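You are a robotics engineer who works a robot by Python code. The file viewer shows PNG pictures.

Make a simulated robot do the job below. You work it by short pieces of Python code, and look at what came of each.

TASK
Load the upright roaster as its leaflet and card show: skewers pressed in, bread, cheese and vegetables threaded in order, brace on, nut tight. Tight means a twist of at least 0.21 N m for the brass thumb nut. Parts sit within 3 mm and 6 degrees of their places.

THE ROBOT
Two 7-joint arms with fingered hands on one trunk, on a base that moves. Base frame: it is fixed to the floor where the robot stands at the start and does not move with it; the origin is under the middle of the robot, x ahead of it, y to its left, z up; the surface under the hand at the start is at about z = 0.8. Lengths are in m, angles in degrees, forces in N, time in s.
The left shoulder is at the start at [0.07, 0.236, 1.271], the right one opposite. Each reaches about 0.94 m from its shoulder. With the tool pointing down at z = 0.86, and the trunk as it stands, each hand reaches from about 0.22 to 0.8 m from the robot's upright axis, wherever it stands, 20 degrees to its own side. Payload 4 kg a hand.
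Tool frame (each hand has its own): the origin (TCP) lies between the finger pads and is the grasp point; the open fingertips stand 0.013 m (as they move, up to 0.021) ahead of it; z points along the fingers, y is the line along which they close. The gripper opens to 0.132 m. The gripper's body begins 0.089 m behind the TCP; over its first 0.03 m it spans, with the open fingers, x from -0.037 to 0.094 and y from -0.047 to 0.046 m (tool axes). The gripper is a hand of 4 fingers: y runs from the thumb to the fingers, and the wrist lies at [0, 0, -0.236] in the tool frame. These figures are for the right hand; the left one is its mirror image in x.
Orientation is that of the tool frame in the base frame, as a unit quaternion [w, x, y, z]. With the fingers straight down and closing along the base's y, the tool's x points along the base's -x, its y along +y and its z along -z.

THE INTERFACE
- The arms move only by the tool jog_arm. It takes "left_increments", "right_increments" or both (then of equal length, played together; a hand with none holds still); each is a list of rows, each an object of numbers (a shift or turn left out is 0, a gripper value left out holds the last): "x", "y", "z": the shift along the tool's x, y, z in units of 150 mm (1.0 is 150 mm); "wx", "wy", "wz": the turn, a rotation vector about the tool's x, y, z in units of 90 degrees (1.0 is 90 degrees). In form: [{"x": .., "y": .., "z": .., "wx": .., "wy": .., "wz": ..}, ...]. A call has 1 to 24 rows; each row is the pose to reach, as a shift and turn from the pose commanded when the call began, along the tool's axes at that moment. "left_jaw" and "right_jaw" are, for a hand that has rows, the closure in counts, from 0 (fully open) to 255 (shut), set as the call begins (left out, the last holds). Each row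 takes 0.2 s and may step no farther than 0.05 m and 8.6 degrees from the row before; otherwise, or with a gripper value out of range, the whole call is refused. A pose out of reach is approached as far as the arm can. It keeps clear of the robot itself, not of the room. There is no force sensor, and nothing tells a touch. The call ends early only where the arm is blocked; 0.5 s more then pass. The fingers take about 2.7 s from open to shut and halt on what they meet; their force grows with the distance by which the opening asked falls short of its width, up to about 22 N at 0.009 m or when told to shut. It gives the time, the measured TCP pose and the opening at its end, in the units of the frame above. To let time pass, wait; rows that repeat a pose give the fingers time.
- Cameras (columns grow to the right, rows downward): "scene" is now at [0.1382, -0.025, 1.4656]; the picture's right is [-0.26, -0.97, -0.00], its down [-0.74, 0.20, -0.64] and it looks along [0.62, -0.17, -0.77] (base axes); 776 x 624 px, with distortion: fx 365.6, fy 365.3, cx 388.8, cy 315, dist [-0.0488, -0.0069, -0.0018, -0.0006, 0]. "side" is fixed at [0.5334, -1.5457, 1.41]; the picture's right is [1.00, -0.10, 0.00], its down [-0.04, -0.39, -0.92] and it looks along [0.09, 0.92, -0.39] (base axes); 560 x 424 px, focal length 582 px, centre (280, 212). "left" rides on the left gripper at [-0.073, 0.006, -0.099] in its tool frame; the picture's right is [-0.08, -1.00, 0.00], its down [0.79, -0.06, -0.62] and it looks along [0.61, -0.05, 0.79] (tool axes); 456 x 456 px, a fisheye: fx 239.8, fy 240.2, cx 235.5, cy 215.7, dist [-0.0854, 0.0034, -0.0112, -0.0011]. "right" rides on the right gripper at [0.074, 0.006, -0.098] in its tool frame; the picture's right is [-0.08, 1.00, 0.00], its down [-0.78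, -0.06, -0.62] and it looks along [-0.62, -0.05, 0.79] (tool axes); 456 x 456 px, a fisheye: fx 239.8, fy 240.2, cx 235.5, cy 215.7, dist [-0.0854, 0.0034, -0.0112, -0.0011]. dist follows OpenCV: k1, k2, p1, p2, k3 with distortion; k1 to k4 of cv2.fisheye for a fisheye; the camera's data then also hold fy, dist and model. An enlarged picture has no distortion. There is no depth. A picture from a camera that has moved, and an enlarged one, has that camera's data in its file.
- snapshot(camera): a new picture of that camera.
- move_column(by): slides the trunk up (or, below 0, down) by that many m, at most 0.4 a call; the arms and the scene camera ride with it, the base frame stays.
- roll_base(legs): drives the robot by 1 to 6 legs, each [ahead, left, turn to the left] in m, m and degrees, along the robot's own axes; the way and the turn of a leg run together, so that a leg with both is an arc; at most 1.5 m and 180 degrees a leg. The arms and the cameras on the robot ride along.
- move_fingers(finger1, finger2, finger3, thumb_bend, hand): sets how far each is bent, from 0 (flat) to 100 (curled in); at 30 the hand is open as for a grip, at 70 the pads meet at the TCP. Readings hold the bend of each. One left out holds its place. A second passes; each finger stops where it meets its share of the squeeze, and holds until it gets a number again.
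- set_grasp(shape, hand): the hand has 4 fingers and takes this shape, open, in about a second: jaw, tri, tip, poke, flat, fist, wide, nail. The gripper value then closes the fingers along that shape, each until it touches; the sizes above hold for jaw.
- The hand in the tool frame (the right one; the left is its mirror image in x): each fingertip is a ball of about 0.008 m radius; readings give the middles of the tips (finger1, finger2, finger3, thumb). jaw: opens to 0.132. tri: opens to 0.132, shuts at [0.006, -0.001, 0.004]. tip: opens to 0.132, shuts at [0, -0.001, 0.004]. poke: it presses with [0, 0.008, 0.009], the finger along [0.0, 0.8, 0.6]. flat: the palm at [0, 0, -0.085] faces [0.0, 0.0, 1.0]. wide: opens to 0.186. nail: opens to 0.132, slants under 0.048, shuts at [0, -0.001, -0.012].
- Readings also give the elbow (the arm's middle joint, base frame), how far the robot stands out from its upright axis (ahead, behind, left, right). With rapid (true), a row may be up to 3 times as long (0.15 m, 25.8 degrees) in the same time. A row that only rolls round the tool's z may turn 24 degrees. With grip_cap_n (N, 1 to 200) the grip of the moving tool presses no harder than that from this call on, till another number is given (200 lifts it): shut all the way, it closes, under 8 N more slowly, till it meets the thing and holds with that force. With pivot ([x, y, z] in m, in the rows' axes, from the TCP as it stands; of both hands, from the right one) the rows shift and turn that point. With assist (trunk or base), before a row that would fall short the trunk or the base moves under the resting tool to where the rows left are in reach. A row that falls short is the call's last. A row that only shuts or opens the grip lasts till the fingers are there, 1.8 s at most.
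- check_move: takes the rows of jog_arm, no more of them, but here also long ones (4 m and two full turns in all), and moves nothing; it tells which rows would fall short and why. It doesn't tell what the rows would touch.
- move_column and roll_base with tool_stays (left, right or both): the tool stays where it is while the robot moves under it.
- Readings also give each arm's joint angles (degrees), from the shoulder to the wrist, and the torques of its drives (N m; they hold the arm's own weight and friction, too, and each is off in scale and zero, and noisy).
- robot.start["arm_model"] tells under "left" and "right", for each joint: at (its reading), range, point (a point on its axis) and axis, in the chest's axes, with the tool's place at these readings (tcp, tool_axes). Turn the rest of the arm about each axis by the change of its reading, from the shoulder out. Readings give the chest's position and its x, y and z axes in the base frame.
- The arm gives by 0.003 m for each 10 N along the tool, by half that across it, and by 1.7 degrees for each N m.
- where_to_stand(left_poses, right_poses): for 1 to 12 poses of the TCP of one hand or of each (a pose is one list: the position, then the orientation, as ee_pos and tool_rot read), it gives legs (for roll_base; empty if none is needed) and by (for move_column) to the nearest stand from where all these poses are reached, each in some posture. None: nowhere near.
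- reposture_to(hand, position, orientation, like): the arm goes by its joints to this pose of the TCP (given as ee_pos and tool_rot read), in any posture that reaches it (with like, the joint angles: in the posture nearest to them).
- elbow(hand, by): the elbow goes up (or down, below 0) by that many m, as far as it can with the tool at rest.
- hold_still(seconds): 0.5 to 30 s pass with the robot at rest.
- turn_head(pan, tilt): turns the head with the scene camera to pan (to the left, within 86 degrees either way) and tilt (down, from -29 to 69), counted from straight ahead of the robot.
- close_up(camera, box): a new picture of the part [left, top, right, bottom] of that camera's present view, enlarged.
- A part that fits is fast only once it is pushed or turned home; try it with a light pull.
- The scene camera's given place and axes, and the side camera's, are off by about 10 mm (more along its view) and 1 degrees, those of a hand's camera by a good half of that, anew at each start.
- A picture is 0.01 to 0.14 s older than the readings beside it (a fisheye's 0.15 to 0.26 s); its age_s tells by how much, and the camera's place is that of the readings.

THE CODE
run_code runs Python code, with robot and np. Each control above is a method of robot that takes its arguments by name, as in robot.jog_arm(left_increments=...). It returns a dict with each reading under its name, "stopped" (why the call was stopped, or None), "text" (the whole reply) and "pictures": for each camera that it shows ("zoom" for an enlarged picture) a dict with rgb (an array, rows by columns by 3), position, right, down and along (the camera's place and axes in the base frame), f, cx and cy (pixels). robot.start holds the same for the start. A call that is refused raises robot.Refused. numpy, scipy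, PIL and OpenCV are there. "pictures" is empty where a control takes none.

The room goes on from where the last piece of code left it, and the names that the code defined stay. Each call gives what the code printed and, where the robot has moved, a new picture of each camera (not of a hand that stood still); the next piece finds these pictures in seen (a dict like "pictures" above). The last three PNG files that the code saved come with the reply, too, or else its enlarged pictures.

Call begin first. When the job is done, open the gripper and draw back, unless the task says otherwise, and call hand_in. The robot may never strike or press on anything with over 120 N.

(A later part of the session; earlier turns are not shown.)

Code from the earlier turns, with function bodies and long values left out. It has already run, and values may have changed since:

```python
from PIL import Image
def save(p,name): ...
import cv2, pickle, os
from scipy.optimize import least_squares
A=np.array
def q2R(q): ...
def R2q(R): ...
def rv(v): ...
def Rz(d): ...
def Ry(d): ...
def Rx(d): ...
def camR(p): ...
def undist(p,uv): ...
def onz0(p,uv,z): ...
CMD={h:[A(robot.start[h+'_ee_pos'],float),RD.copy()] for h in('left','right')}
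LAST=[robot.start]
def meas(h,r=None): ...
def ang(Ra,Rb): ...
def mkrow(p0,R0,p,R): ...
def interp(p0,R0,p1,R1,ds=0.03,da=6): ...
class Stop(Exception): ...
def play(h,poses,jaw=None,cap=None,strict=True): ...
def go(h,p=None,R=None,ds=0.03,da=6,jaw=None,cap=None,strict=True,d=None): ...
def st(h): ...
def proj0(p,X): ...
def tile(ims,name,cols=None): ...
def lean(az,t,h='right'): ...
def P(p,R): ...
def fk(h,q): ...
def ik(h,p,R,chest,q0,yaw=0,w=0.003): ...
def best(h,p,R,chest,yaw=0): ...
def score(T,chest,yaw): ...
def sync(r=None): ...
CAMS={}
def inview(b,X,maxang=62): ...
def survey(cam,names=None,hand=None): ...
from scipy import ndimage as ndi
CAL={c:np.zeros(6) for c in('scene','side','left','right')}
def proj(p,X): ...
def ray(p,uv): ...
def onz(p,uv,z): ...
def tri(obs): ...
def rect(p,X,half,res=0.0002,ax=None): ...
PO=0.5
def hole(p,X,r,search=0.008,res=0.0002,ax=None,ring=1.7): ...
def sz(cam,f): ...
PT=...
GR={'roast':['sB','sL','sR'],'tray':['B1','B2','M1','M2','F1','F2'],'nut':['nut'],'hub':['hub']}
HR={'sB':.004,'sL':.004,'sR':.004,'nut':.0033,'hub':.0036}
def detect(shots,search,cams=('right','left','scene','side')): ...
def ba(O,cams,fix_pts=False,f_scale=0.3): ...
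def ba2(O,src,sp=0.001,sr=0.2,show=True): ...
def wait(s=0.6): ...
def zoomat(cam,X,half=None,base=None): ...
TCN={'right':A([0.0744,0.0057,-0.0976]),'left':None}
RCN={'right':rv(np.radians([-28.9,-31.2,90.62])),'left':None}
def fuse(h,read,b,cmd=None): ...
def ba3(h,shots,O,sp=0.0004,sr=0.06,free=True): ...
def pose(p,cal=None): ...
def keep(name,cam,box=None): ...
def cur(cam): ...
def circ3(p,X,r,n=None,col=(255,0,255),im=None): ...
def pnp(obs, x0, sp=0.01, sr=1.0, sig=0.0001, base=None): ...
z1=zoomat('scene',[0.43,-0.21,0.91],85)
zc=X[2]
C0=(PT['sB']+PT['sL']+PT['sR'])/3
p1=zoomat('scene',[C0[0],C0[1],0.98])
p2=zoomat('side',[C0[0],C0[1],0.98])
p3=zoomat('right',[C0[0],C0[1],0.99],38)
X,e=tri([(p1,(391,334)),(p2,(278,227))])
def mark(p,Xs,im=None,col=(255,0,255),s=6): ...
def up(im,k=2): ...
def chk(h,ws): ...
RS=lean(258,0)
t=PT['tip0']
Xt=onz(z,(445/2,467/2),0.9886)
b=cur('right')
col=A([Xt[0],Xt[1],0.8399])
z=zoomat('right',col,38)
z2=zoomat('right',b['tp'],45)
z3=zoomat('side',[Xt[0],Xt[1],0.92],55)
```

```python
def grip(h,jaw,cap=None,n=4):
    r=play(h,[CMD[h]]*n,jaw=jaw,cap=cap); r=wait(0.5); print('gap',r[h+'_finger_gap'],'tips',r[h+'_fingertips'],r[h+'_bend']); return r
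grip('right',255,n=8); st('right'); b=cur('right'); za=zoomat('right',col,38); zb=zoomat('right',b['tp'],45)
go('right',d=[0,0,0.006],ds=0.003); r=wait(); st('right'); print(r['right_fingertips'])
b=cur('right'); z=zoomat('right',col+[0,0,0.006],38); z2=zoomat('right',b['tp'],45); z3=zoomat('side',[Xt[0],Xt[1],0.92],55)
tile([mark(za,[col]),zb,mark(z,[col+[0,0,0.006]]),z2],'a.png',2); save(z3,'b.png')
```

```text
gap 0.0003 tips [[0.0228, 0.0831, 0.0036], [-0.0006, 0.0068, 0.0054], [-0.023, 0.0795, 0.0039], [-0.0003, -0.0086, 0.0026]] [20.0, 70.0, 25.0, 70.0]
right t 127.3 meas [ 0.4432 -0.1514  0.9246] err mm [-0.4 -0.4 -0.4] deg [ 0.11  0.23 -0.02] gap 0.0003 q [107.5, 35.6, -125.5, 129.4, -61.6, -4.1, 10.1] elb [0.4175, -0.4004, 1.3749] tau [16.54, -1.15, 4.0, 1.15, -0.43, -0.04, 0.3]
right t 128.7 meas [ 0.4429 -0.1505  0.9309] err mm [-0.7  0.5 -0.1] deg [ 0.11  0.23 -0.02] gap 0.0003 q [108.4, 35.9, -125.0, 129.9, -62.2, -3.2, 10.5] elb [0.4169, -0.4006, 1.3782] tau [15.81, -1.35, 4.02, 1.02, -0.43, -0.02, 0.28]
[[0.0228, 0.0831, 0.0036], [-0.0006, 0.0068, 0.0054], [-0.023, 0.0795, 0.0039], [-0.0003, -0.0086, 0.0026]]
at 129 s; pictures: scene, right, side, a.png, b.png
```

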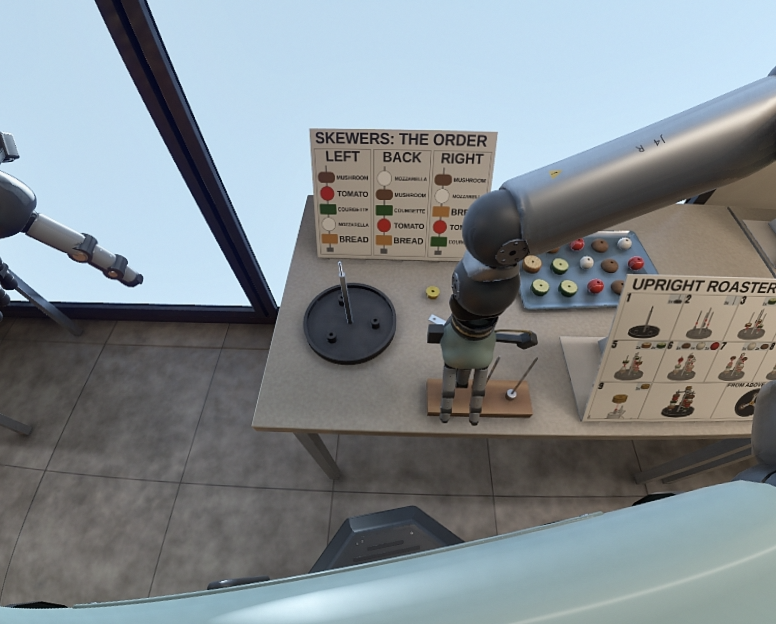

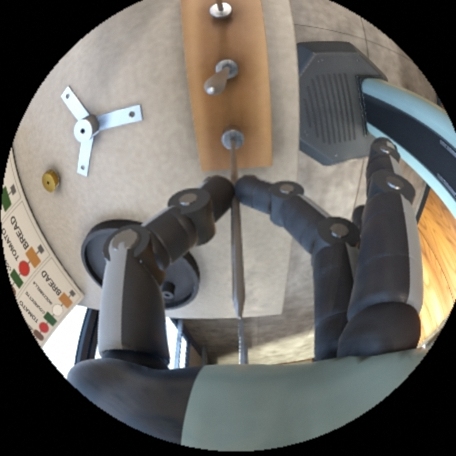

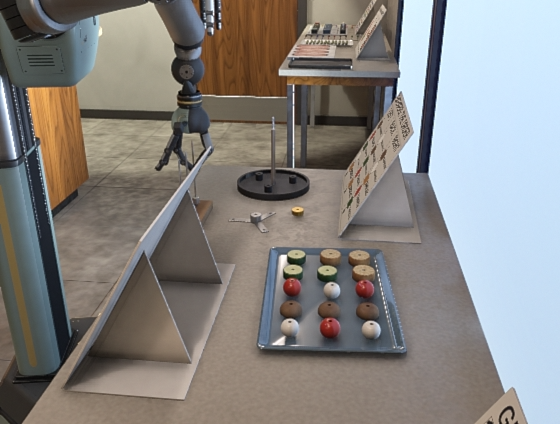

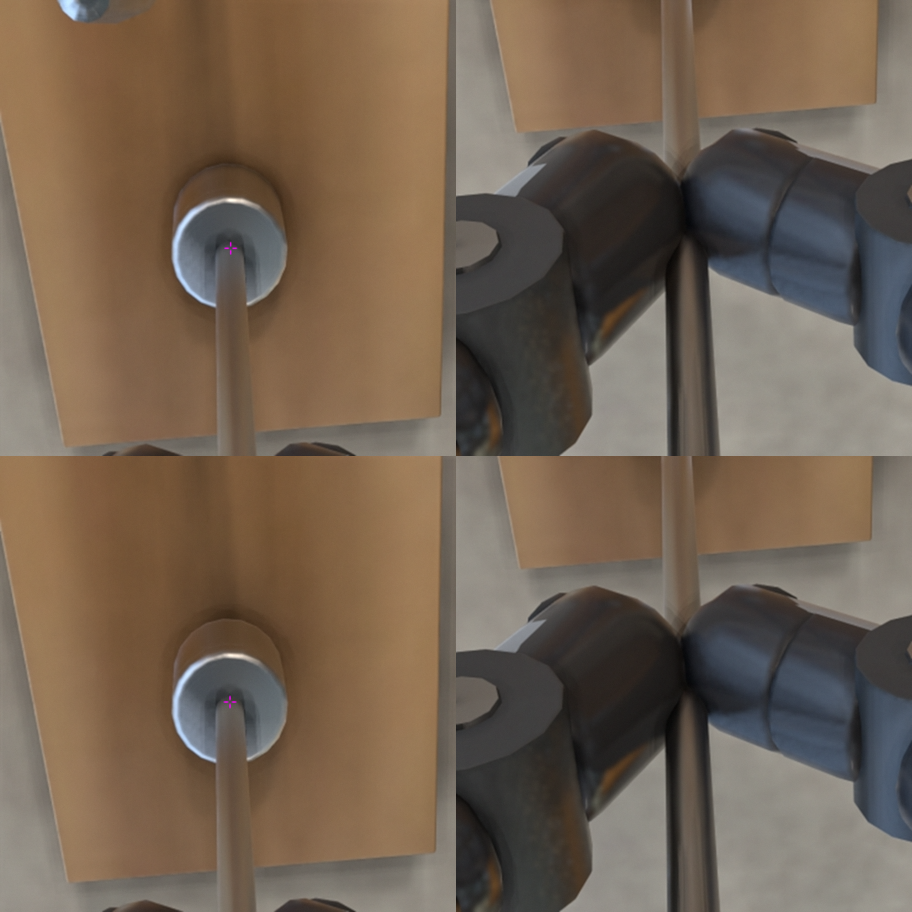

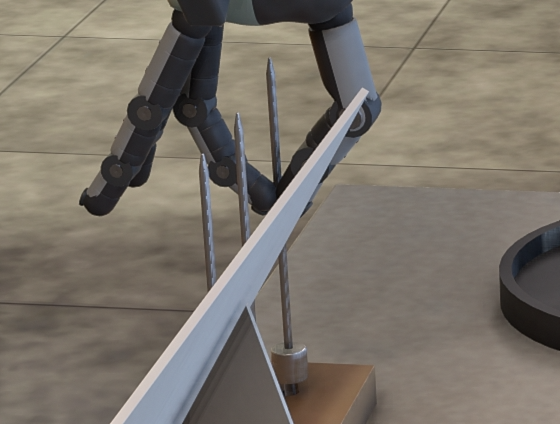

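```python
go('right',d=[0,0,0.02],ds=0.005); go('right',[CMD['right'][0][0],CMD['right'][0][1],1.04],ds=0.015)
RB=lean(165,0)
print(chk('right',[([0.6,-0.13,1.04],RB),([0.715,-0.08,1.04],RB),([0.713,0.027,1.04],RB),([0.713,0.027,0.92],RB)]))
go('right',[0.58,-0.14,1.04],lean(200,0),ds=0.02,da=5); wait(); st('right')
b=cur('right'); cur('scene'); cur('side'); pc=b['tp']+[0,0,-0.085]
z=zoomat('right',pc,38); z2=zoomat('scene',pc+[0,0,0.01]); z3=zoomat('side',pc+[0,0,0.01])
save(z2,'a.png'); Image.fromarray(up(mark(z3,[pc,pc+[0,0,-0.016],pc+[0,0,-0.03]]))).save('b.png'); Image.fromarray(up(mark(z,[pc]))).save('c.png')
```

```text
every row is in reach
right t 135.0 meas [ 0.5798 -0.1399  1.0394] err mm [-0.2  0.1 -0.6] deg [0.09 0.13 0.28] gap 0.0003 q [115.3, 30.8, -115.5, 104.7, -72.9, 17.8, 51.3] elb [0.4146, -0.3696, 1.4211] tau [19.37, -0.74, 5.13, -0.67, -0.42, 0.06, 0.3]
at 135 s; pictures: scene, right, side, a.png, b.png, c.png
```

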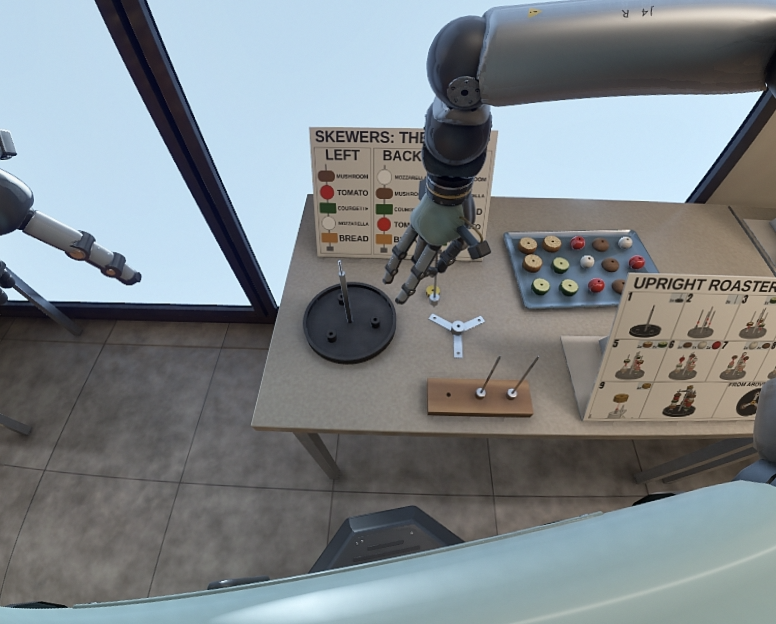

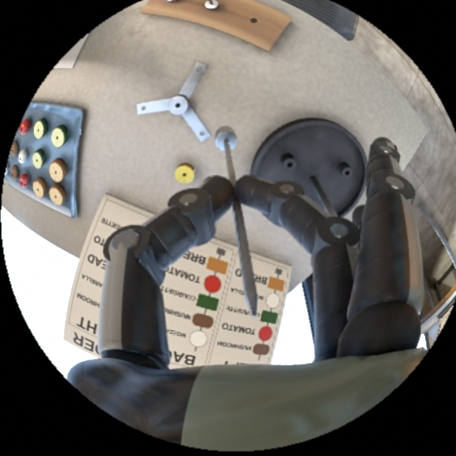

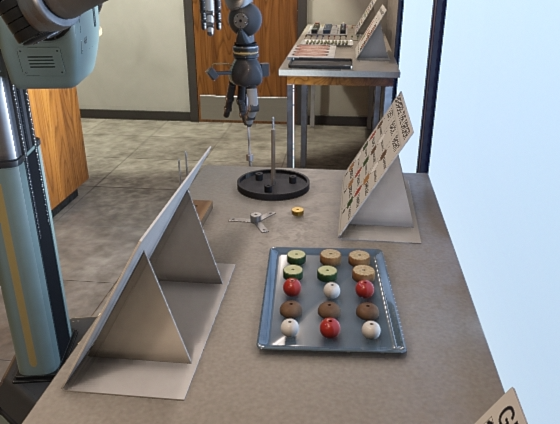

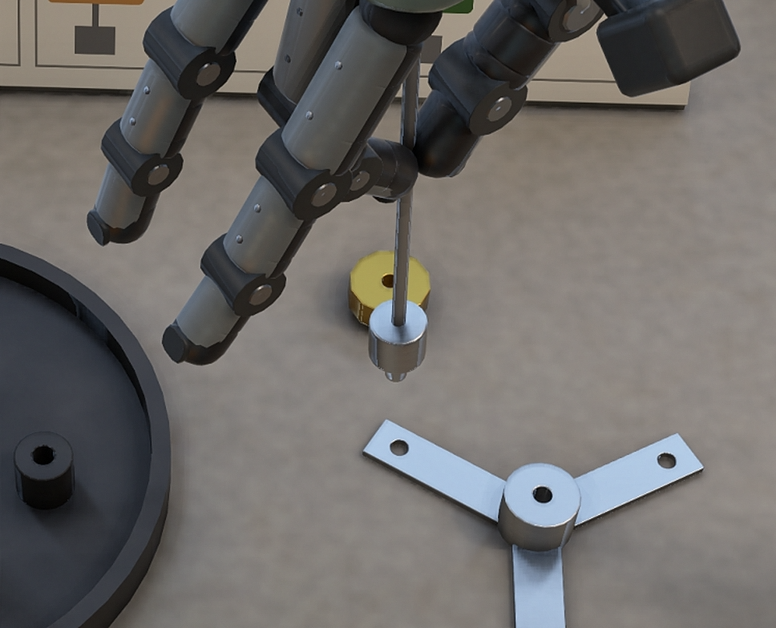

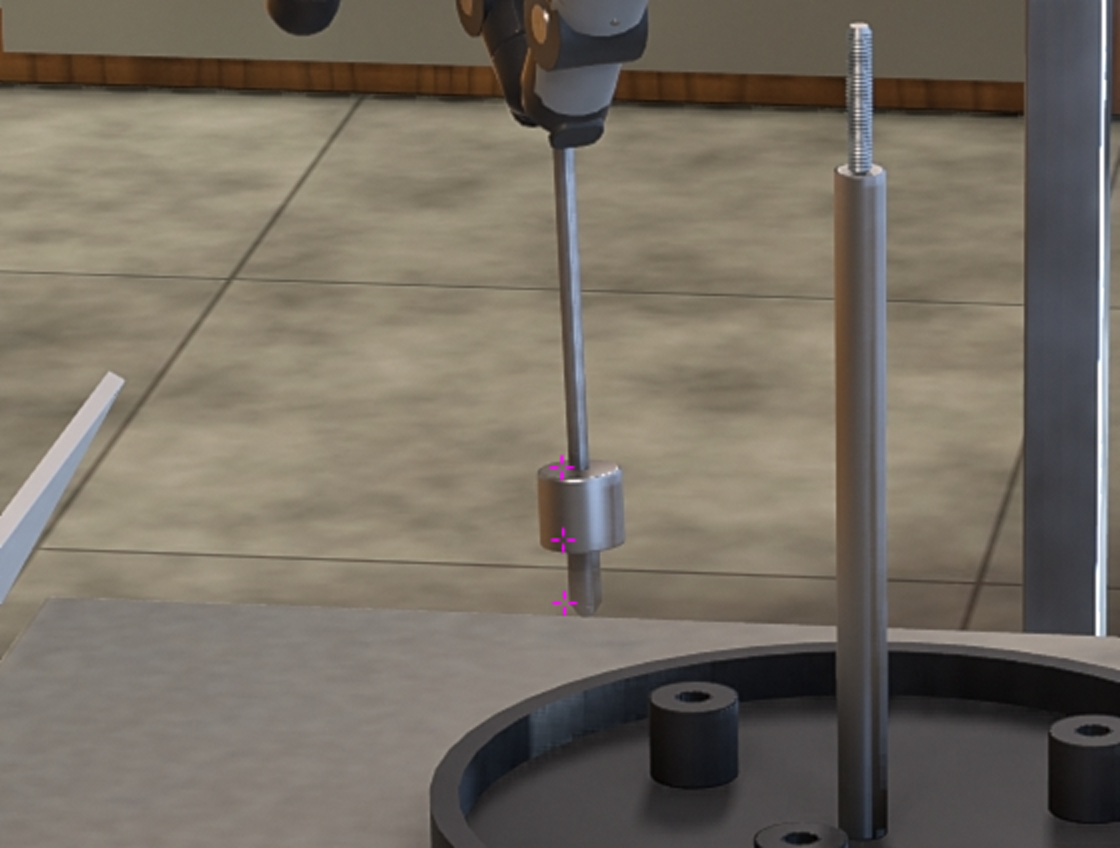

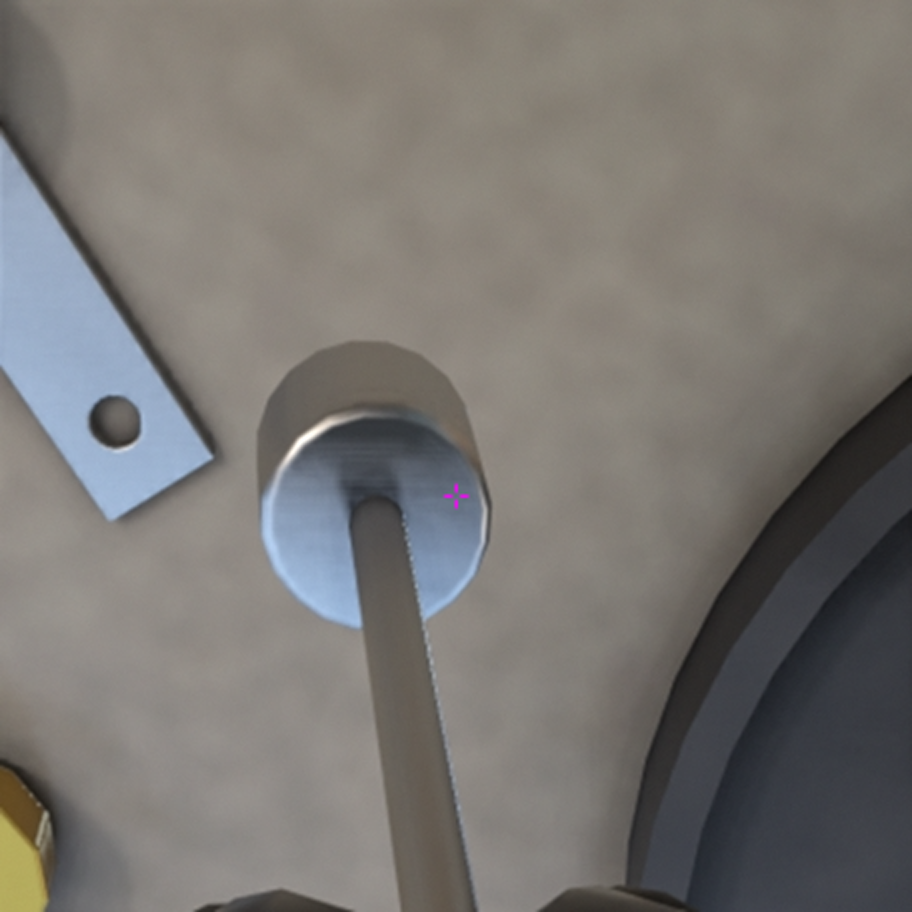

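```python
def rodline(p,Xa,Xb,r=0.0022,search=0.008,res=0.0001):
    Xa,Xb=A(Xa,float),A(Xb,float); o,_=pose(p); d=(Xb-Xa)/np.linalg.norm(Xb-Xa); n=np.cross(d,(Xa+Xb)/2-o); n/=np.linalg.norm(n)
    N=50; s=np.linspace(0,1,N); t=np.arange(-int((search+r*1.6)/res),int((search+r*1.6)/res)+1)*res
    Pw=Xa+s[:,None,None]*(Xb-Xa)+t[None,:,None]*n
    uv=proj(p,Pw.reshape(-1,3)).reshape(N,-1,2).astype('float32')-PO
    im=cv2.remap(np.asarray(p['rgb']).astype('float32'),uv[...,0],uv[...,1],cv2.INTER_CUBIC,borderMode=cv2.BORDER_REPLICATE)
    G=np.linalg.norm(ndi.gaussian_filter1d(im,1.5,axis=1,order=1),axis=2); G=np.sqrt(G)
    k=int(round(r/res)); S=np.sqrt(np.roll(G,k,1)*np.roll(G,-k,1))+0.25*(np.roll(G,k,1)+np.roll(G,-k,1)); c=len(t)//2; m=int(search/res)
    a,b=np.meshgrid(np.arange(-m,m+1),np.arange(-m,m+1),indexing='ij'); tot=np.zeros(a.shape)
    for i in range(N): tot+=S[i][np.round(c+a+(b-a)*s[i]).astype(int)]
    i,j=np.unravel_index(ndi.gaussian_filter(tot,1).argmax(),tot.shape); a,b=a[i,j]*res,b[i,j]*res
    Pa,Pb=Xa+a*n,Xb+b*n; pl=np.cross(Pa-o,Pb-o); pl/=np.linalg.norm(pl)
    vis=np.ascontiguousarray(p['rgb']).astype('uint8').copy()
    for sg in(-1,1):
        u=proj(p,[Pa+sg*r*n,Pb+sg*r*n])-PO; cv2.line(vis,tuple((u[0]*16).astype(int).tolist()),tuple((u[1]*16).astype(int).tolist()),(255,0,255),1,cv2.LINE_AA,4)
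    return dict(n=pl,o=o,a=a,b=b,vis=vis)
def planes_at(L,z):
    M=A([l['n'][:2] for l in L]); v=A([l['n']@l['o']-l['n'][2]*z for l in L]); xy=np.linalg.lstsq(M,v,rcond=None)[0]
    return A([xy[0],xy[1],z]),((M@xy-v)*1000).round(2)
Xc,e=tri([(z,(188,260)),(z3,(289.5,235)),(z2,(399,320))]); print(Xc,e,b['tR'].T@(Xc-b['tp']))
Xa=b['tp']+[0,0,-0.025]; Xb=Xc+[0,0,0.006]
L=[rodline(pp,Xa+(Xb-Xa)*f,Xb) for pp,f in((z,0.3),(z2,0.1),(z3,0.1))]
for zz in(b['tp'][2]-0.004,Xc[2]):
    X,e=planes_at(L,zz); print(b['tR'].T@(X-b['tp']),e)
tile([l['vis'] for l in L],'a.png')
```

```text
[ 0.5833 -0.1456  0.956 ] [0.41 0.11 0.5 ] [-0.0013 -0.0064  0.0838]
[-0.0013  0.0001  0.004 ] [ 0.31 -0.29 -0.2 ]
[-0.0016 -0.0063  0.0838] [ 0.13 -0.12 -0.08]
at 135 s; pictures: none, as the robot has not moved
```

```python
def align(Rnom,d_t,dw=A([0,0,-1.])):
    v=Rnom@(d_t/np.linalg.norm(d_t)); ax=np.cross(v,dw); s=np.linalg.norm(ax)
    return rv(ax/s*np.arcsin(min(1,s)))@Rnom if s>1e-9 else Rnom
SK=dict(c=A([-0.0014,-0.0064,0.0838]),d=A([-0.0002,-0.0065,0.0798])/0.08006)
def skpose(sock,az,h):
    R=align(lean(az,0),SK['d']); peg=SK['c']+0.032*SK['d']; return A(sock)+[0,0,h]-R@peg,R
p,R=skpose(PT['sB'],165,0.006); print(p)
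go('right',[0.715,-0.09,1.04],R,ds=0.02,da=4); go('right',[p[0],p[1],1.04],ds=0.02); go('right',p+[0,0,0.02],ds=0.012); go('right',p,ds=0.005); wait(); st('right')
def sklook(sock,name='a.png'):
    b=cur('right'); cur('scene'); cur('side'); pc=b['tp']+b['tR']@SK['c']; peg=pc+b['tR']@SK['d']*0.032
    z=zoomat('right',pc,38); z2=zoomat('scene',pc+[0,0,0.01]); z3=zoomat('side',pc+[0,0,0.01])
    return b,pc,peg,z,z2,z3
b,pc,peg,z,z2,z3=sklook(PT['sB'])
Image.fromarray(up(mark(z2,[pc,peg,PT['sB']]))[300:1100,400:1200]).save('a.png'); Image.fromarray(up(mark(z3,[pc,peg,PT['sB']]))).save('b.png'); Image.fromarray(up(mark(z,[pc,PT['sB']]))).save('c.png')
```

```text
[0.7118 0.0271 0.9526]
right t 142.8 meas [0.7124 0.0273 0.9506] err mm [ 0.6  0.2 -2. ] deg [-0.05  0.02 -0.06] gap 0.0003 q [97.7, -3.6, -119.2, 51.3, -65.7, 25.4, 74.3] elb [0.4752, -0.17, 1.3321] tau [23.48, 0.94, 3.2, -1.56, -0.14, -0.01, 0.29]
at 143 s; pictures: scene, right, side, a.png, b.png, c.png
```

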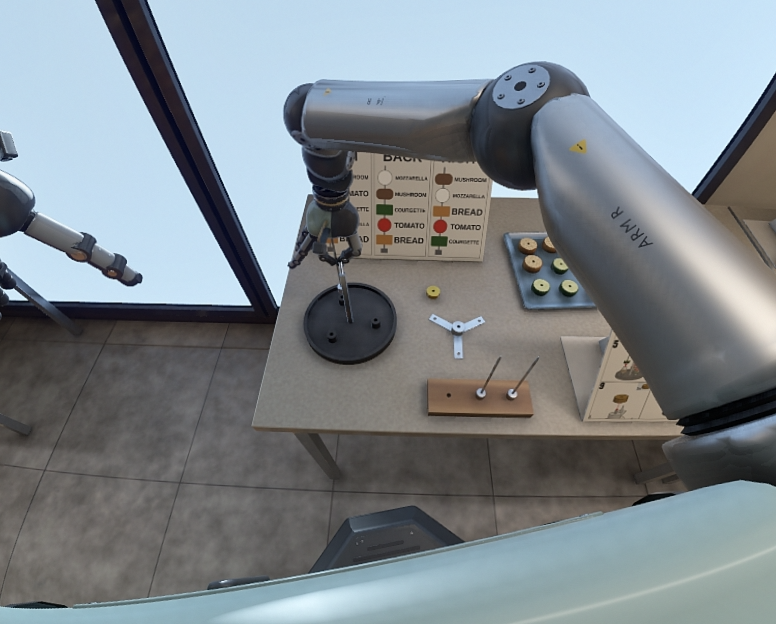

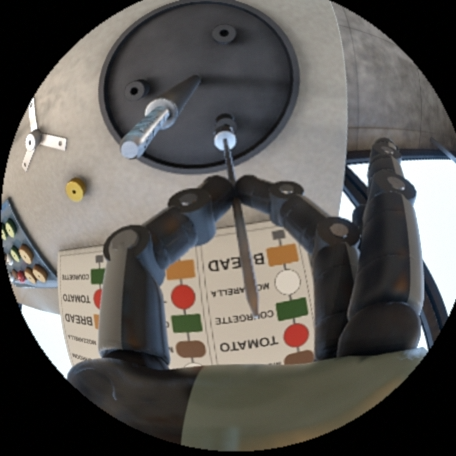

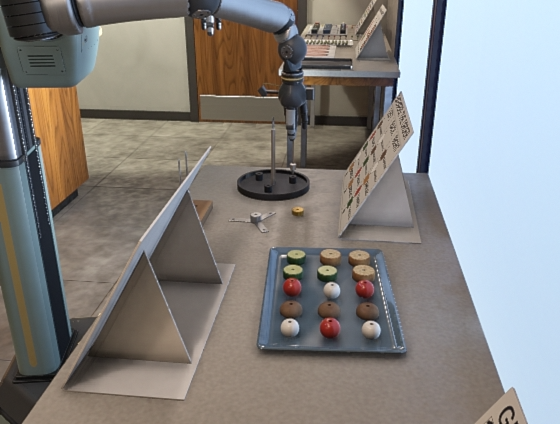

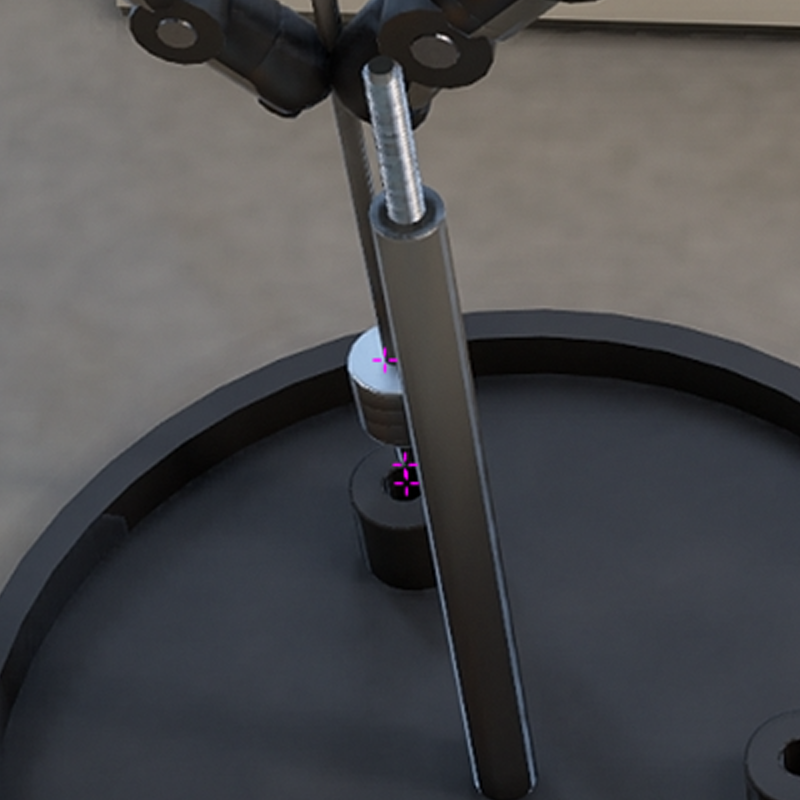

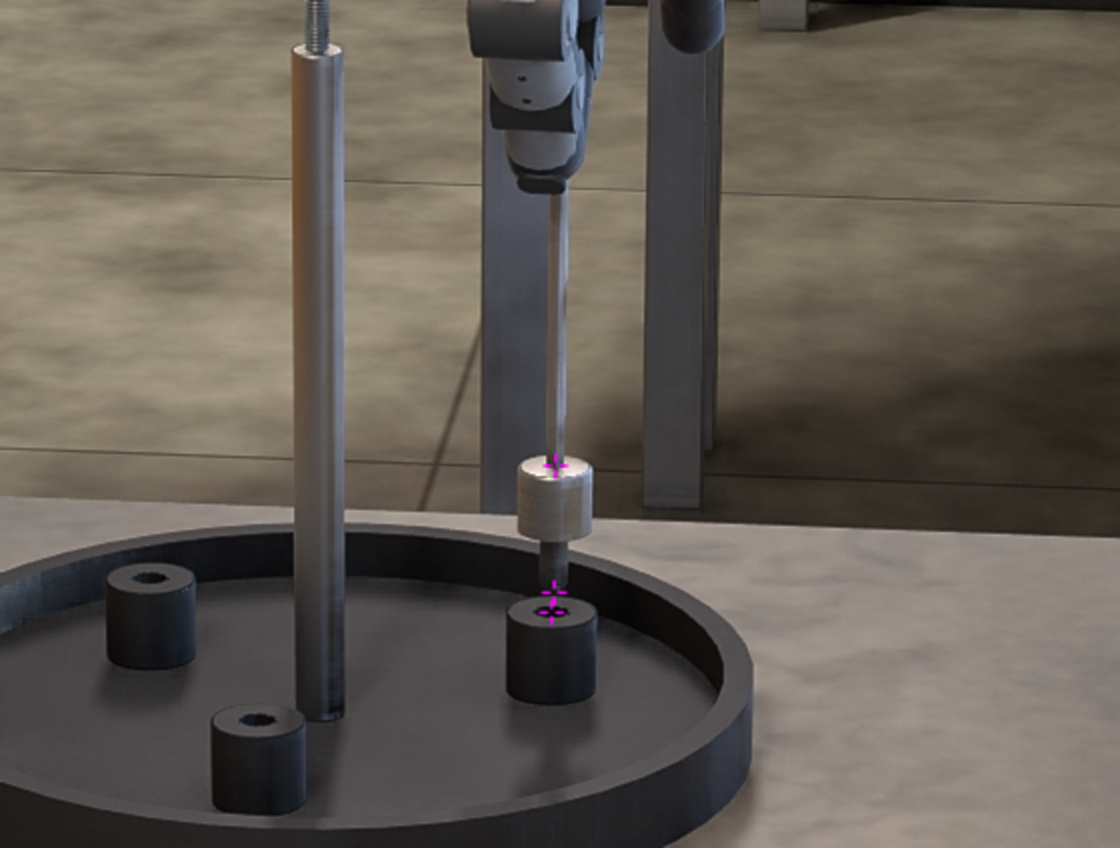

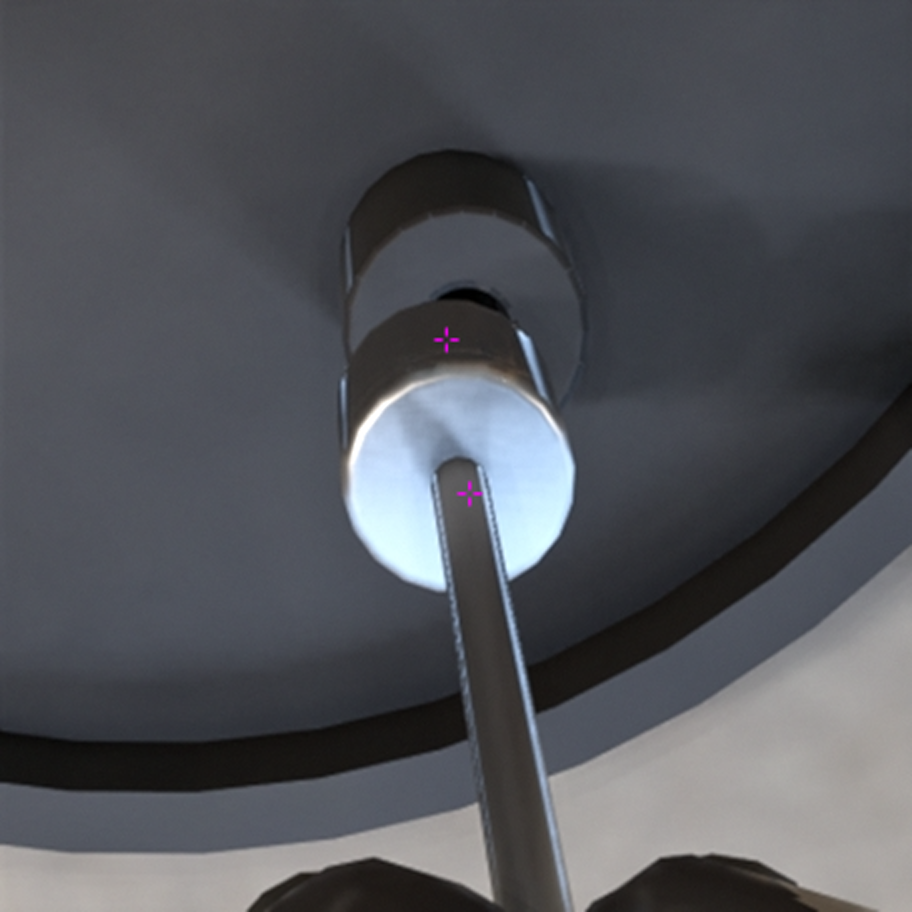

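```python
GR.update({'sB':['sB'],'sL':['sL'],'sR':['sR']})
def localize(cam,names,search=0.005,sp=0.0015,sr=0.08,verbose=True):
    b=cur(cam); obs=[]; vis=[]; zs=[]
    for n in names:
        X=PT[n]
        if not inview(b,X,60): continue
        z=None
        for zz in zs:
            u=proj(zz,X)[0]; H,W=zz['rgb'].shape[:2]
            if 60<u[0]<W-60 and 60<u[1]<H-60: z=zz
        if z is None: z=zoomat(cam,X); zs.append(z)
        r=HR.get(n,.0032)
        try: h=hole(z,X,r,search)
        except Exception as e: continue
        if h['score']>0.2 and h['rms']<0.15 and 0.8<h['r']/r<1.25: obs.append((n,undist(z,h['uv'])[0],X)); vis.append(h['vis'])
    o0,R0=pose(b)
    if not obs:
        print('no landmarks for',cam); FIX[cam]=(o0,R0); return b
    def f(x):
        R=rv(x[3:])@R0; return np.r_[np.concatenate([np.cross(X-o0-x[:3],R@d) for n,d,X in obs])/0.0001,x[:3]/sp,x[3:]/np.radians(sr)]
    s=least_squares(f,np.zeros(6),x_scale=0.001,loss='soft_l1',f_scale=2); x=s.x
    FIX[cam]=(o0+x[:3],rv(x[3:])@R0)
    if verbose: print(cam,'fix mm',(x[:3]*1000).round(2),np.degrees(x[3:]).round(2),dict(zip([o[0] for o in obs],(np.linalg.norm(s.fun[:-6].reshape(-1,3),axis=1)*0.1).round(2).tolist())))
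    fixp(b); b['vis']=vis; return b
FIX={}
def fixp(p):
    cam=p['cam']; p['o'],p['R']=FIX[cam]
    if cam in('left','right'):
        c=CAL[cam]; p['tR']=p['R']@(RCN[cam]@rv(c[3:])).T; p['tp']=p['o']-p['tR']@(TCN[cam]+RCN[cam]@c[:3])
    return p
def zfix(cam,X,half=None): return fixp(zoomat(cam,X,half))
def skmeasure(sock,lm,use=('right','side','scene')):
    b=localize('right',lm); bs=localize('scene',lm); cur('side')
    pc=b['tp']+b['tR']@SK['c']; d=b['tR']@SK['d']; L=[]
    Z={'right':zfix('right',pc-d*0.025,40),'scene':zfix('scene',pc-d*0.02),'side':zoomat('side',pc-d*0.01)}
    for c in use: L.append(rodline(Z[c],pc-d*0.058,pc-d*0.012,search=0.004))
    Xa,ea=planes_at(L,pc[2]+0.058); Xb,eb=planes_at(L,pc[2]+0.012); dd=(Xb-Xa)/np.linalg.norm(Xb-Xa)
    pin=b['tp']+b['tR']@(SK['c']-SK['d']*0.08)
    peg=Xb+dd*0.044
    print('res',ea,eb,'tilt deg',np.degrees(dd[:2]).round(2),'peg-socket mm',((peg-sock)*1000).round(2),'hand-cmd',((b['tp']-CMD['right'][0])*1000).round(2))
    tile([cv2.resize(l['vis'],None,fx=456/l['vis'].shape[0],fy=456/l['vis'].shape[0]) for l in L],'a.png')
    return peg,dd,b,Z
peg,dd,b,Z=skmeasure(PT['sB'],['sL','sR','nut','hub'],('right','side'))
```

```text
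right fix mm [-0.64 -1.65  0.06] [-0.01 -0.02 -0.03] {'nut': 0.03, 'hub': 0.03}
scene fix mm [ 0.23 -0.2  -0.11] [-0.01  0.01  0.02] {'nut': 0.02, 'hub': 0.02}
res [-0.  0.] [-0.  0.] tilt deg [-0.28 -0.23] peg-socket mm [-0.28 -2.88  5.27] hand-cmd [-0.34 -1.98 -0.73]
at 143 s; pictures: a.png
```

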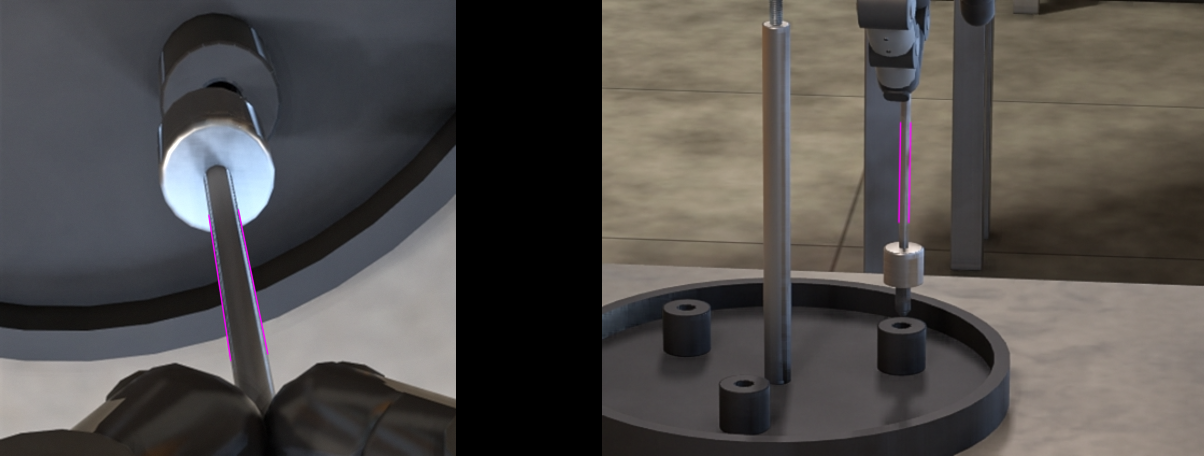

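```python
go('right',d=[0.0003,0.0029,-0.003],ds=0.003); wait()
b=cur('right')
for n in('sL','sR'):
    z=zoomat('right',PT[n]); h=hole(z,PT[n],0.004,0.005); print(n,h['score'],h['rms'],h['r'],(h['X']-PT[n])*1000)
peg,dd,b,Z=skmeasure(PT['sB'],['sL','sR','nut','hub'],('right','side'))
Image.fromarray(up(mark(Z['scene'],[peg,PT['sB']]))[400:1248,400:1200]).save('b.png')
```

```text
sL -9.0 0.0005568435598767963 0.004099474604212574 [13.8022 13.8014  0.    ]
sR -0.6864574 0.3804145491550727 0.00380522109031171 [1.3256 0.088  0.    ]
right fix mm [-0.86 -1.37 -0.25] [-0.   -0.03 -0.05] {'nut': 0.05, 'hub': 0.05}
scene fix mm [ 0.28 -0.15 -0.13] [-0.01  0.01  0.02] {'nut': 0.02, 'hub': 0.02}
res [ 0. -0.] [ 0. -0.] tilt deg [-0.16 -0.02] peg-socket mm [-0.84  0.72  2.51] hand-cmd [-0.78 -1.73 -0.49]
at 144 s; pictures: scene, side, a.png, b.png
```

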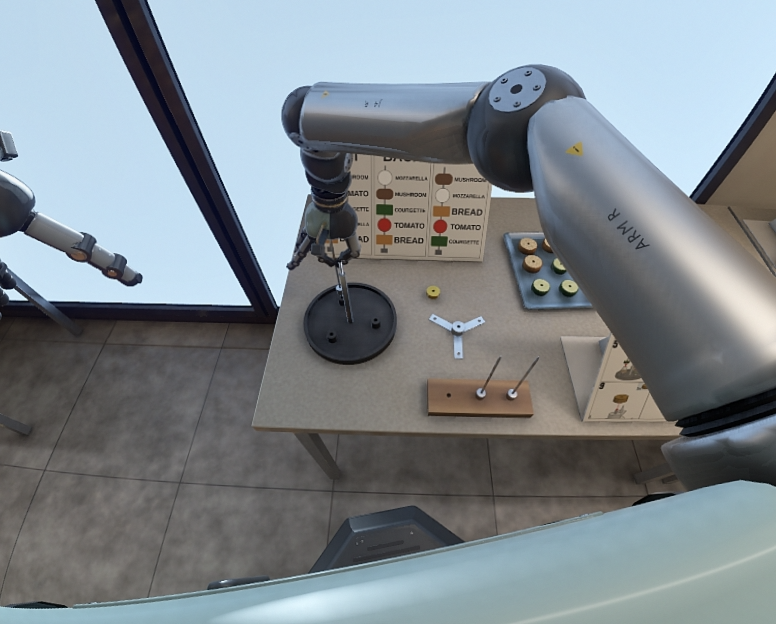

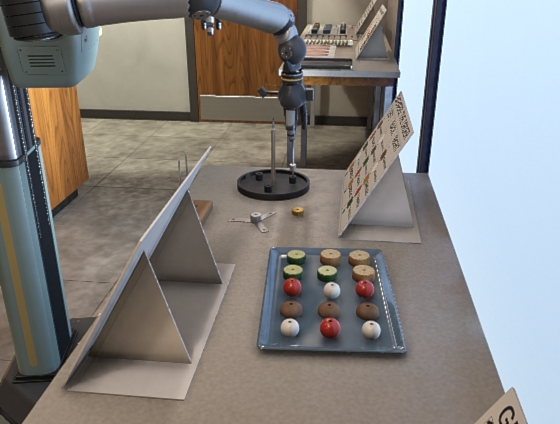

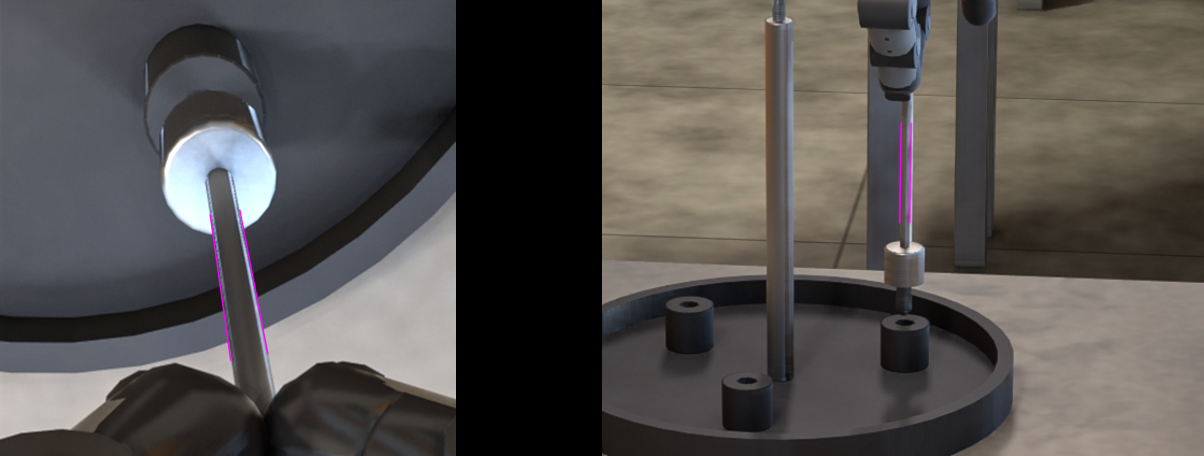

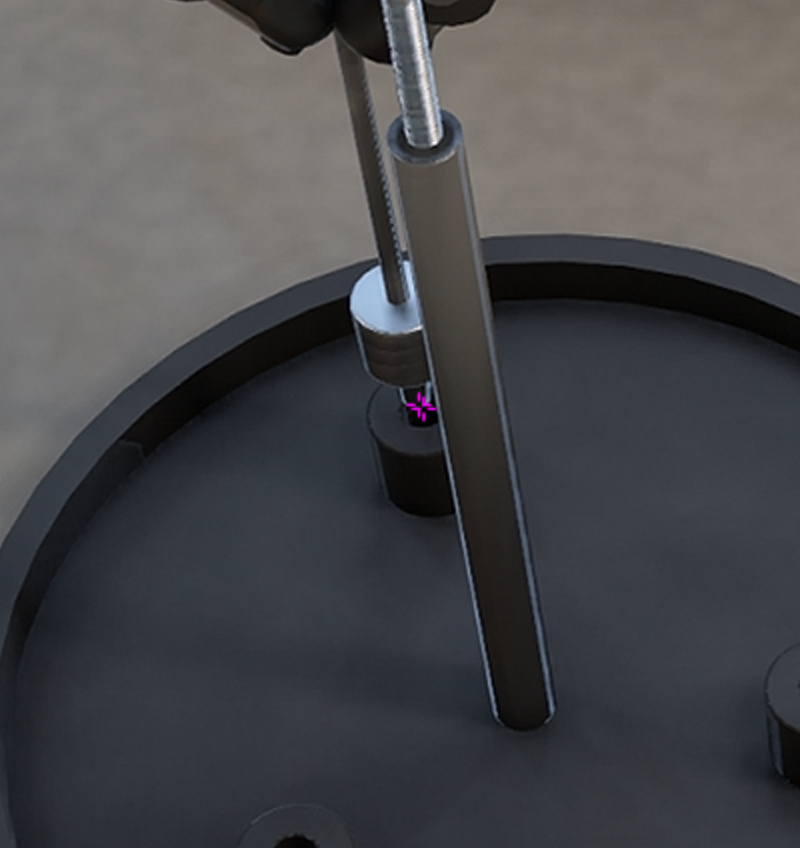

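```python
def hole(p,X,r,search=0.008,res=0.0002,ax=None,ring=1.7):
    im,back=rect(p,X,search+2.2*r,res,ax); g=np.log(im.astype('float32').mean(2)+8)
    valid=rect(dict(p,rgb=np.full(p['rgb'].shape[:2],255,'uint8')),X,search+2.2*r,res,ax)[0]>250
    k=int(ring*r/res)+1; yy,xx=np.mgrid[-k:k+1,-k:k+1]; rr=np.hypot(xx,yy)*res
    ins=(rr<r*0.95).astype('float32'); ins/=ins.sum()
    th=np.arctan2(yy,xx); gi=cv2.filter2D(g,-1,ins); S=[]
    for j in range(6):
        m=((rr>r*1.1)&(rr<ring*r)&(np.floor((th+np.pi)/(np.pi/3)).clip(0,5)==j)).astype('float32'); S.append(cv2.filter2D(g,-1,m/m.sum())-gi)
    S=np.min(S,0)+0.3*np.mean(S,0); n=g.shape[0]//2; yy,xx=np.mgrid[:g.shape[0],:g.shape[1]]
    S[np.hypot(xx-n,yy-n)*res>search]=-9; S[cv2.erode(valid.astype('uint8'),np.ones((2*k+1,2*k+1)))==0]=-9
    r0,c0=np.unravel_index(S.argmax(),S.shape); sc=S.max()
    gs=ndi.gaussian_filter(im.astype('float32').mean(2),1.0); c=A([c0,r0],float); R_=r/res; an=np.linspace(0,2*np.pi,48,endpoint=False); rms=9
    for it in range(3):
        t=np.linspace(0.55*R_,1.5*R_,40); v=ndi.map_coordinates(gs,[c[1]+np.sin(an)[:,None]*t,c[0]+np.cos(an)[:,None]*t],order=1)
        dv=np.maximum(np.gradient(v,axis=1),0); w=np.maximum(dv-0.5*dv.max(1,keepdims=True),0)+1e-9; e=(w*t).sum(1)/w.sum(1)
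        pts=c+np.c_[np.cos(an),np.sin(an)]*e[:,None]
        s=least_squares(lambda x:np.hypot(*(pts-x[:2]).T)-x[2],[c[0],c[1],R_],loss='cauchy',f_scale=0.7*0.0002/res); c=s.x[:2]; rms=np.median(np.abs(s.fun))*res*1000
    Xw=back(c[0],c[1]); vis=im.copy(); cv2.circle(vis,(int(c[0]*16),int(c[1]*16)),int(abs(s.x[2])*16),(255,0,255),1,cv2.LINE_AA,4)
    return dict(X=Xw,uv=proj(p,Xw)[0],r=s.x[2]*res,score=sc,rms=rms,vis=vis)
def wrench(h,tau0,r=None):
    r=r or LAST[0]; pp,RR,pts,axs=fk(h,r[h+'_joint angles']); CR=A(r['chest axes']).T
    J=np.vstack([np.cross(axs,pp-pts).T,axs.T]); dt=A(r[h+'_joint torques'])-tau0; w=1/A([.5,.4,.2,.25,.08,.06,.03])
    Mx=np.vstack([J.T*w[:,None],np.diag([0,0,0,3,3,.3])]); x=np.linalg.lstsq(Mx,np.r_[dt*w,np.zeros(6)],rcond=None)[0]
    return -CR@x[:3],-CR@x[3:]
def tau(h): return A(LAST[0][h+'_joint torques'])
go('right',d=[0.0005,-0.0006,-0.001],ds=0.003); wait(); tau0=tau('right'); ims=[]
def sidecrop(X,w=70,h=110,k=3):
    cur('side'); z=zoomat('side',X); u=proj(z,X)[0].astype(int); return up(z['rgb'][max(0,u[1]-h):u[1]+h,max(0,u[0]-w):u[0]+w],k)
for i in range(4):
    go('right',d=[0,0,-0.003],ds=0.0015); r=wait(); F,M=wrench('right',tau0); print(CMD['right'][0],meas('right')[0],F.round(1),r['right_fingertips'][1],r['right_fingertips'][3])
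    ims.append(sidecrop(PT['sB']+[0,0,0.02]))
    if F[2]>8: break
tile(ims,'a.png')
```

```text
[0.7126 0.0294 0.9456] [0.7125 0.0294 0.945 ] [0.2 0.4 0.7] [-0.0006, 0.0068, 0.0054] [-0.0003, -0.0086, 0.0026]
[0.7126 0.0294 0.9426] [0.7115 0.0285 0.9446] [ 0.1 -0.1 -0.2] [-0.0006, 0.0068, 0.0054] [-0.0003, -0.0086, 0.0026]
[0.7126 0.0294 0.9396] [0.7119 0.0296 0.9397] [-0.3 -0.2  1.2] [-0.0006, 0.0068, 0.0054] [-0.0003, -0.0086, 0.0026]
[0.7126 0.0294 0.9366] [0.7133 0.0303 0.9375] [-0.4  0.2  0.3] [-0.0006, 0.0068, 0.0054] [-0.0003, -0.0086, 0.0026]
at 150 s; pictures: scene, right, side, a.png
```

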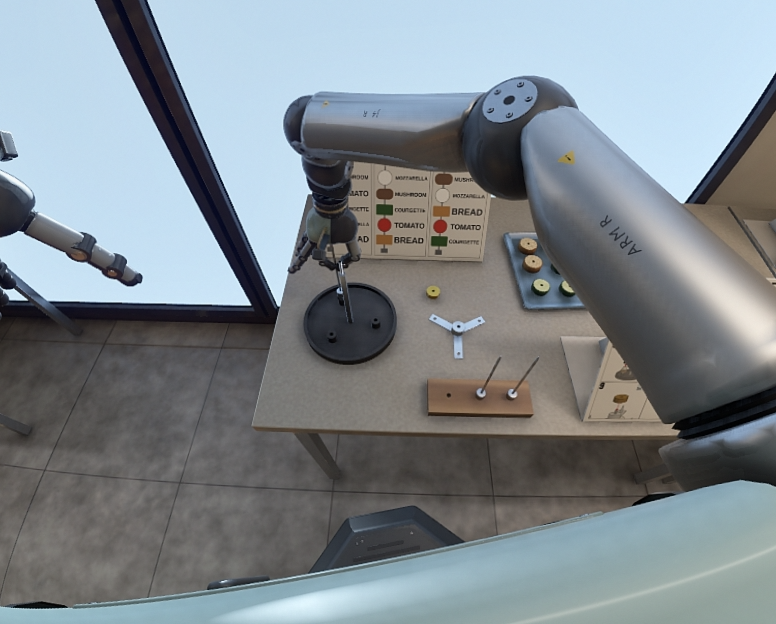

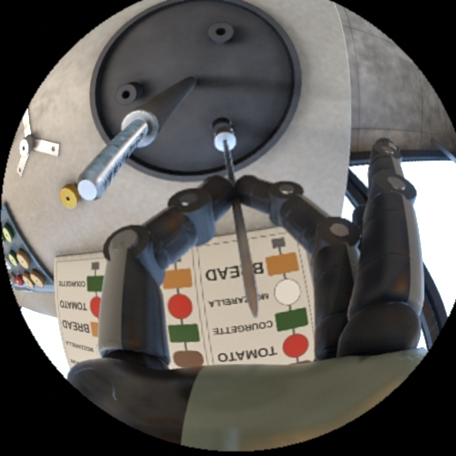

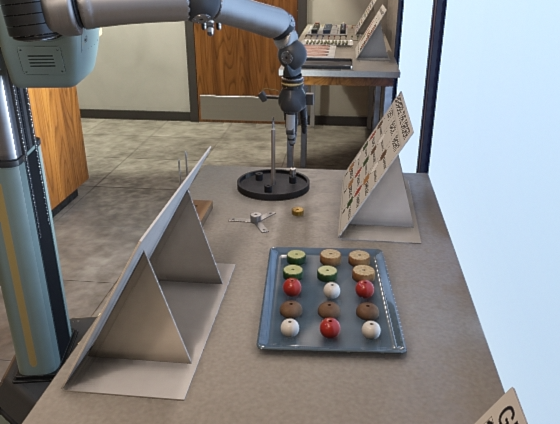

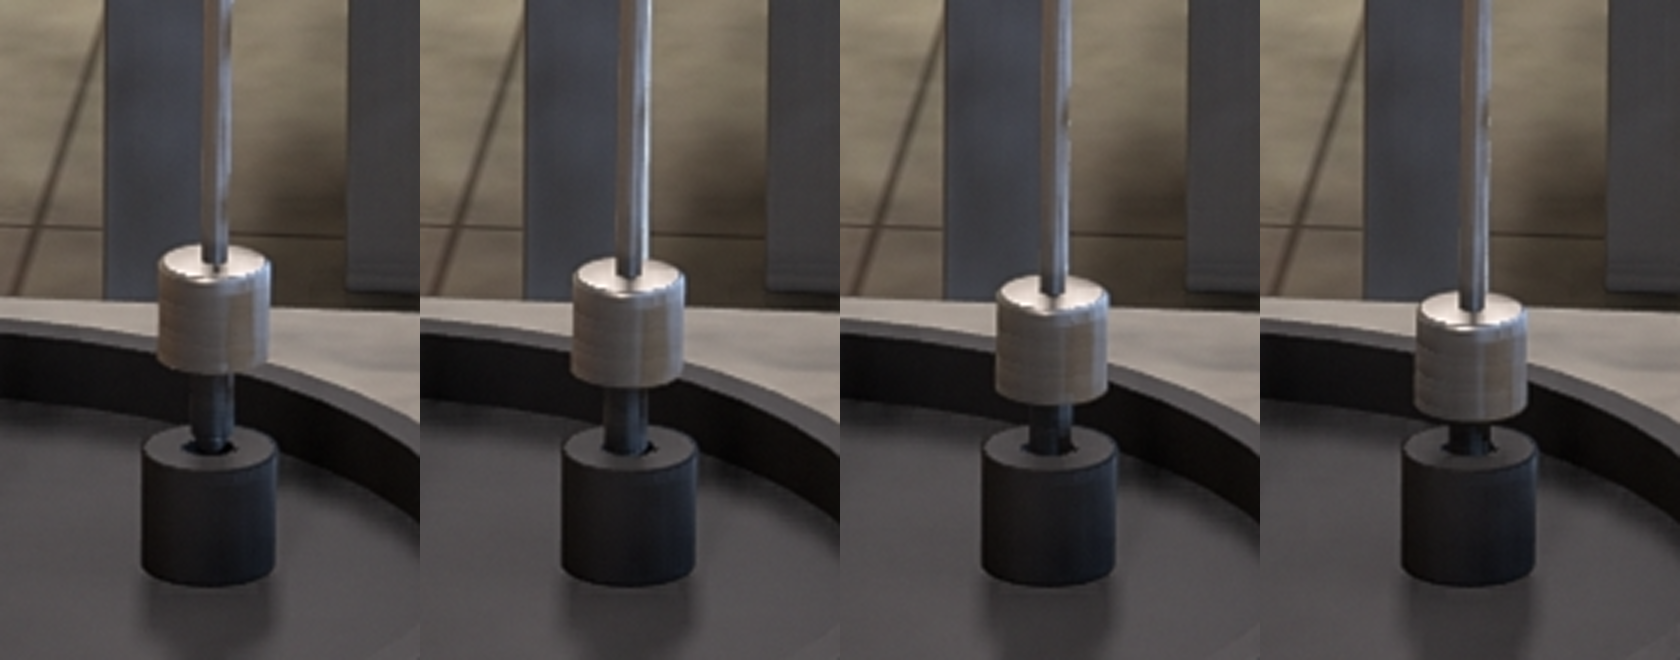

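```python
ims=[]
for i in range(7):
    go('right',d=[0,0,-0.002],ds=0.001); r=wait(); F,M=wrench('right',tau0); print(CMD['right'][0],meas('right')[0],F.round(1),r['right_fingertips'][1],r['right_fingertips'][3])
    ims.append(sidecrop(PT['sB']+[0,0,0.02],w=50,h=90))
    if F[2]>14: break
tile(ims,'a.png',4)
```

```text
[0.7126 0.0294 0.9346] [0.7107 0.0296 0.9338] [-0.3 -0.4  0.5] [-0.0006, 0.0068, 0.0054] [-0.0003, -0.0086, 0.0026]
[0.7126 0.0294 0.9326] [0.7122 0.0303 0.9323] [-0.4  0.2  0.7] [-0.0006, 0.0068, 0.0054] [-0.0003, -0.0086, 0.0026]
[0.7126 0.0294 0.9306] [0.7137 0.0304 0.9312] [-0.5  0.1  1. ] [-0.0006, 0.0068, 0.0054] [-0.0003, -0.0086, 0.0026]
[0.7126 0.0294 0.9286] [0.7131 0.0298 0.9287] [-0.6 -0.5  2.7] [-0.0006, 0.0068, 0.0054] [-0.0003, -0.0086, 0.0026]
[0.7126 0.0294 0.9266] [0.7084 0.0316 0.9277] [-10.3  -0.3   4. ] [-0.0001, 0.0009, 0.0026] [-0.0005, -0.007, 0.0015]
[0.7126 0.0294 0.9246] [0.7077 0.0307 0.9261] [-9.8 -0.7  6.4] [0.0004, 0.0017, 0.0015] [-0.0005, -0.007, 0.0015]
[0.7126 0.0294 0.9226] [0.7077 0.0299 0.9239] [-9.1  0.8  7.7] [0.0004, 0.0017, 0.0015] [-0.0005, -0.007, 0.0015]
at 160 s; pictures: scene, right, side, a.png
```

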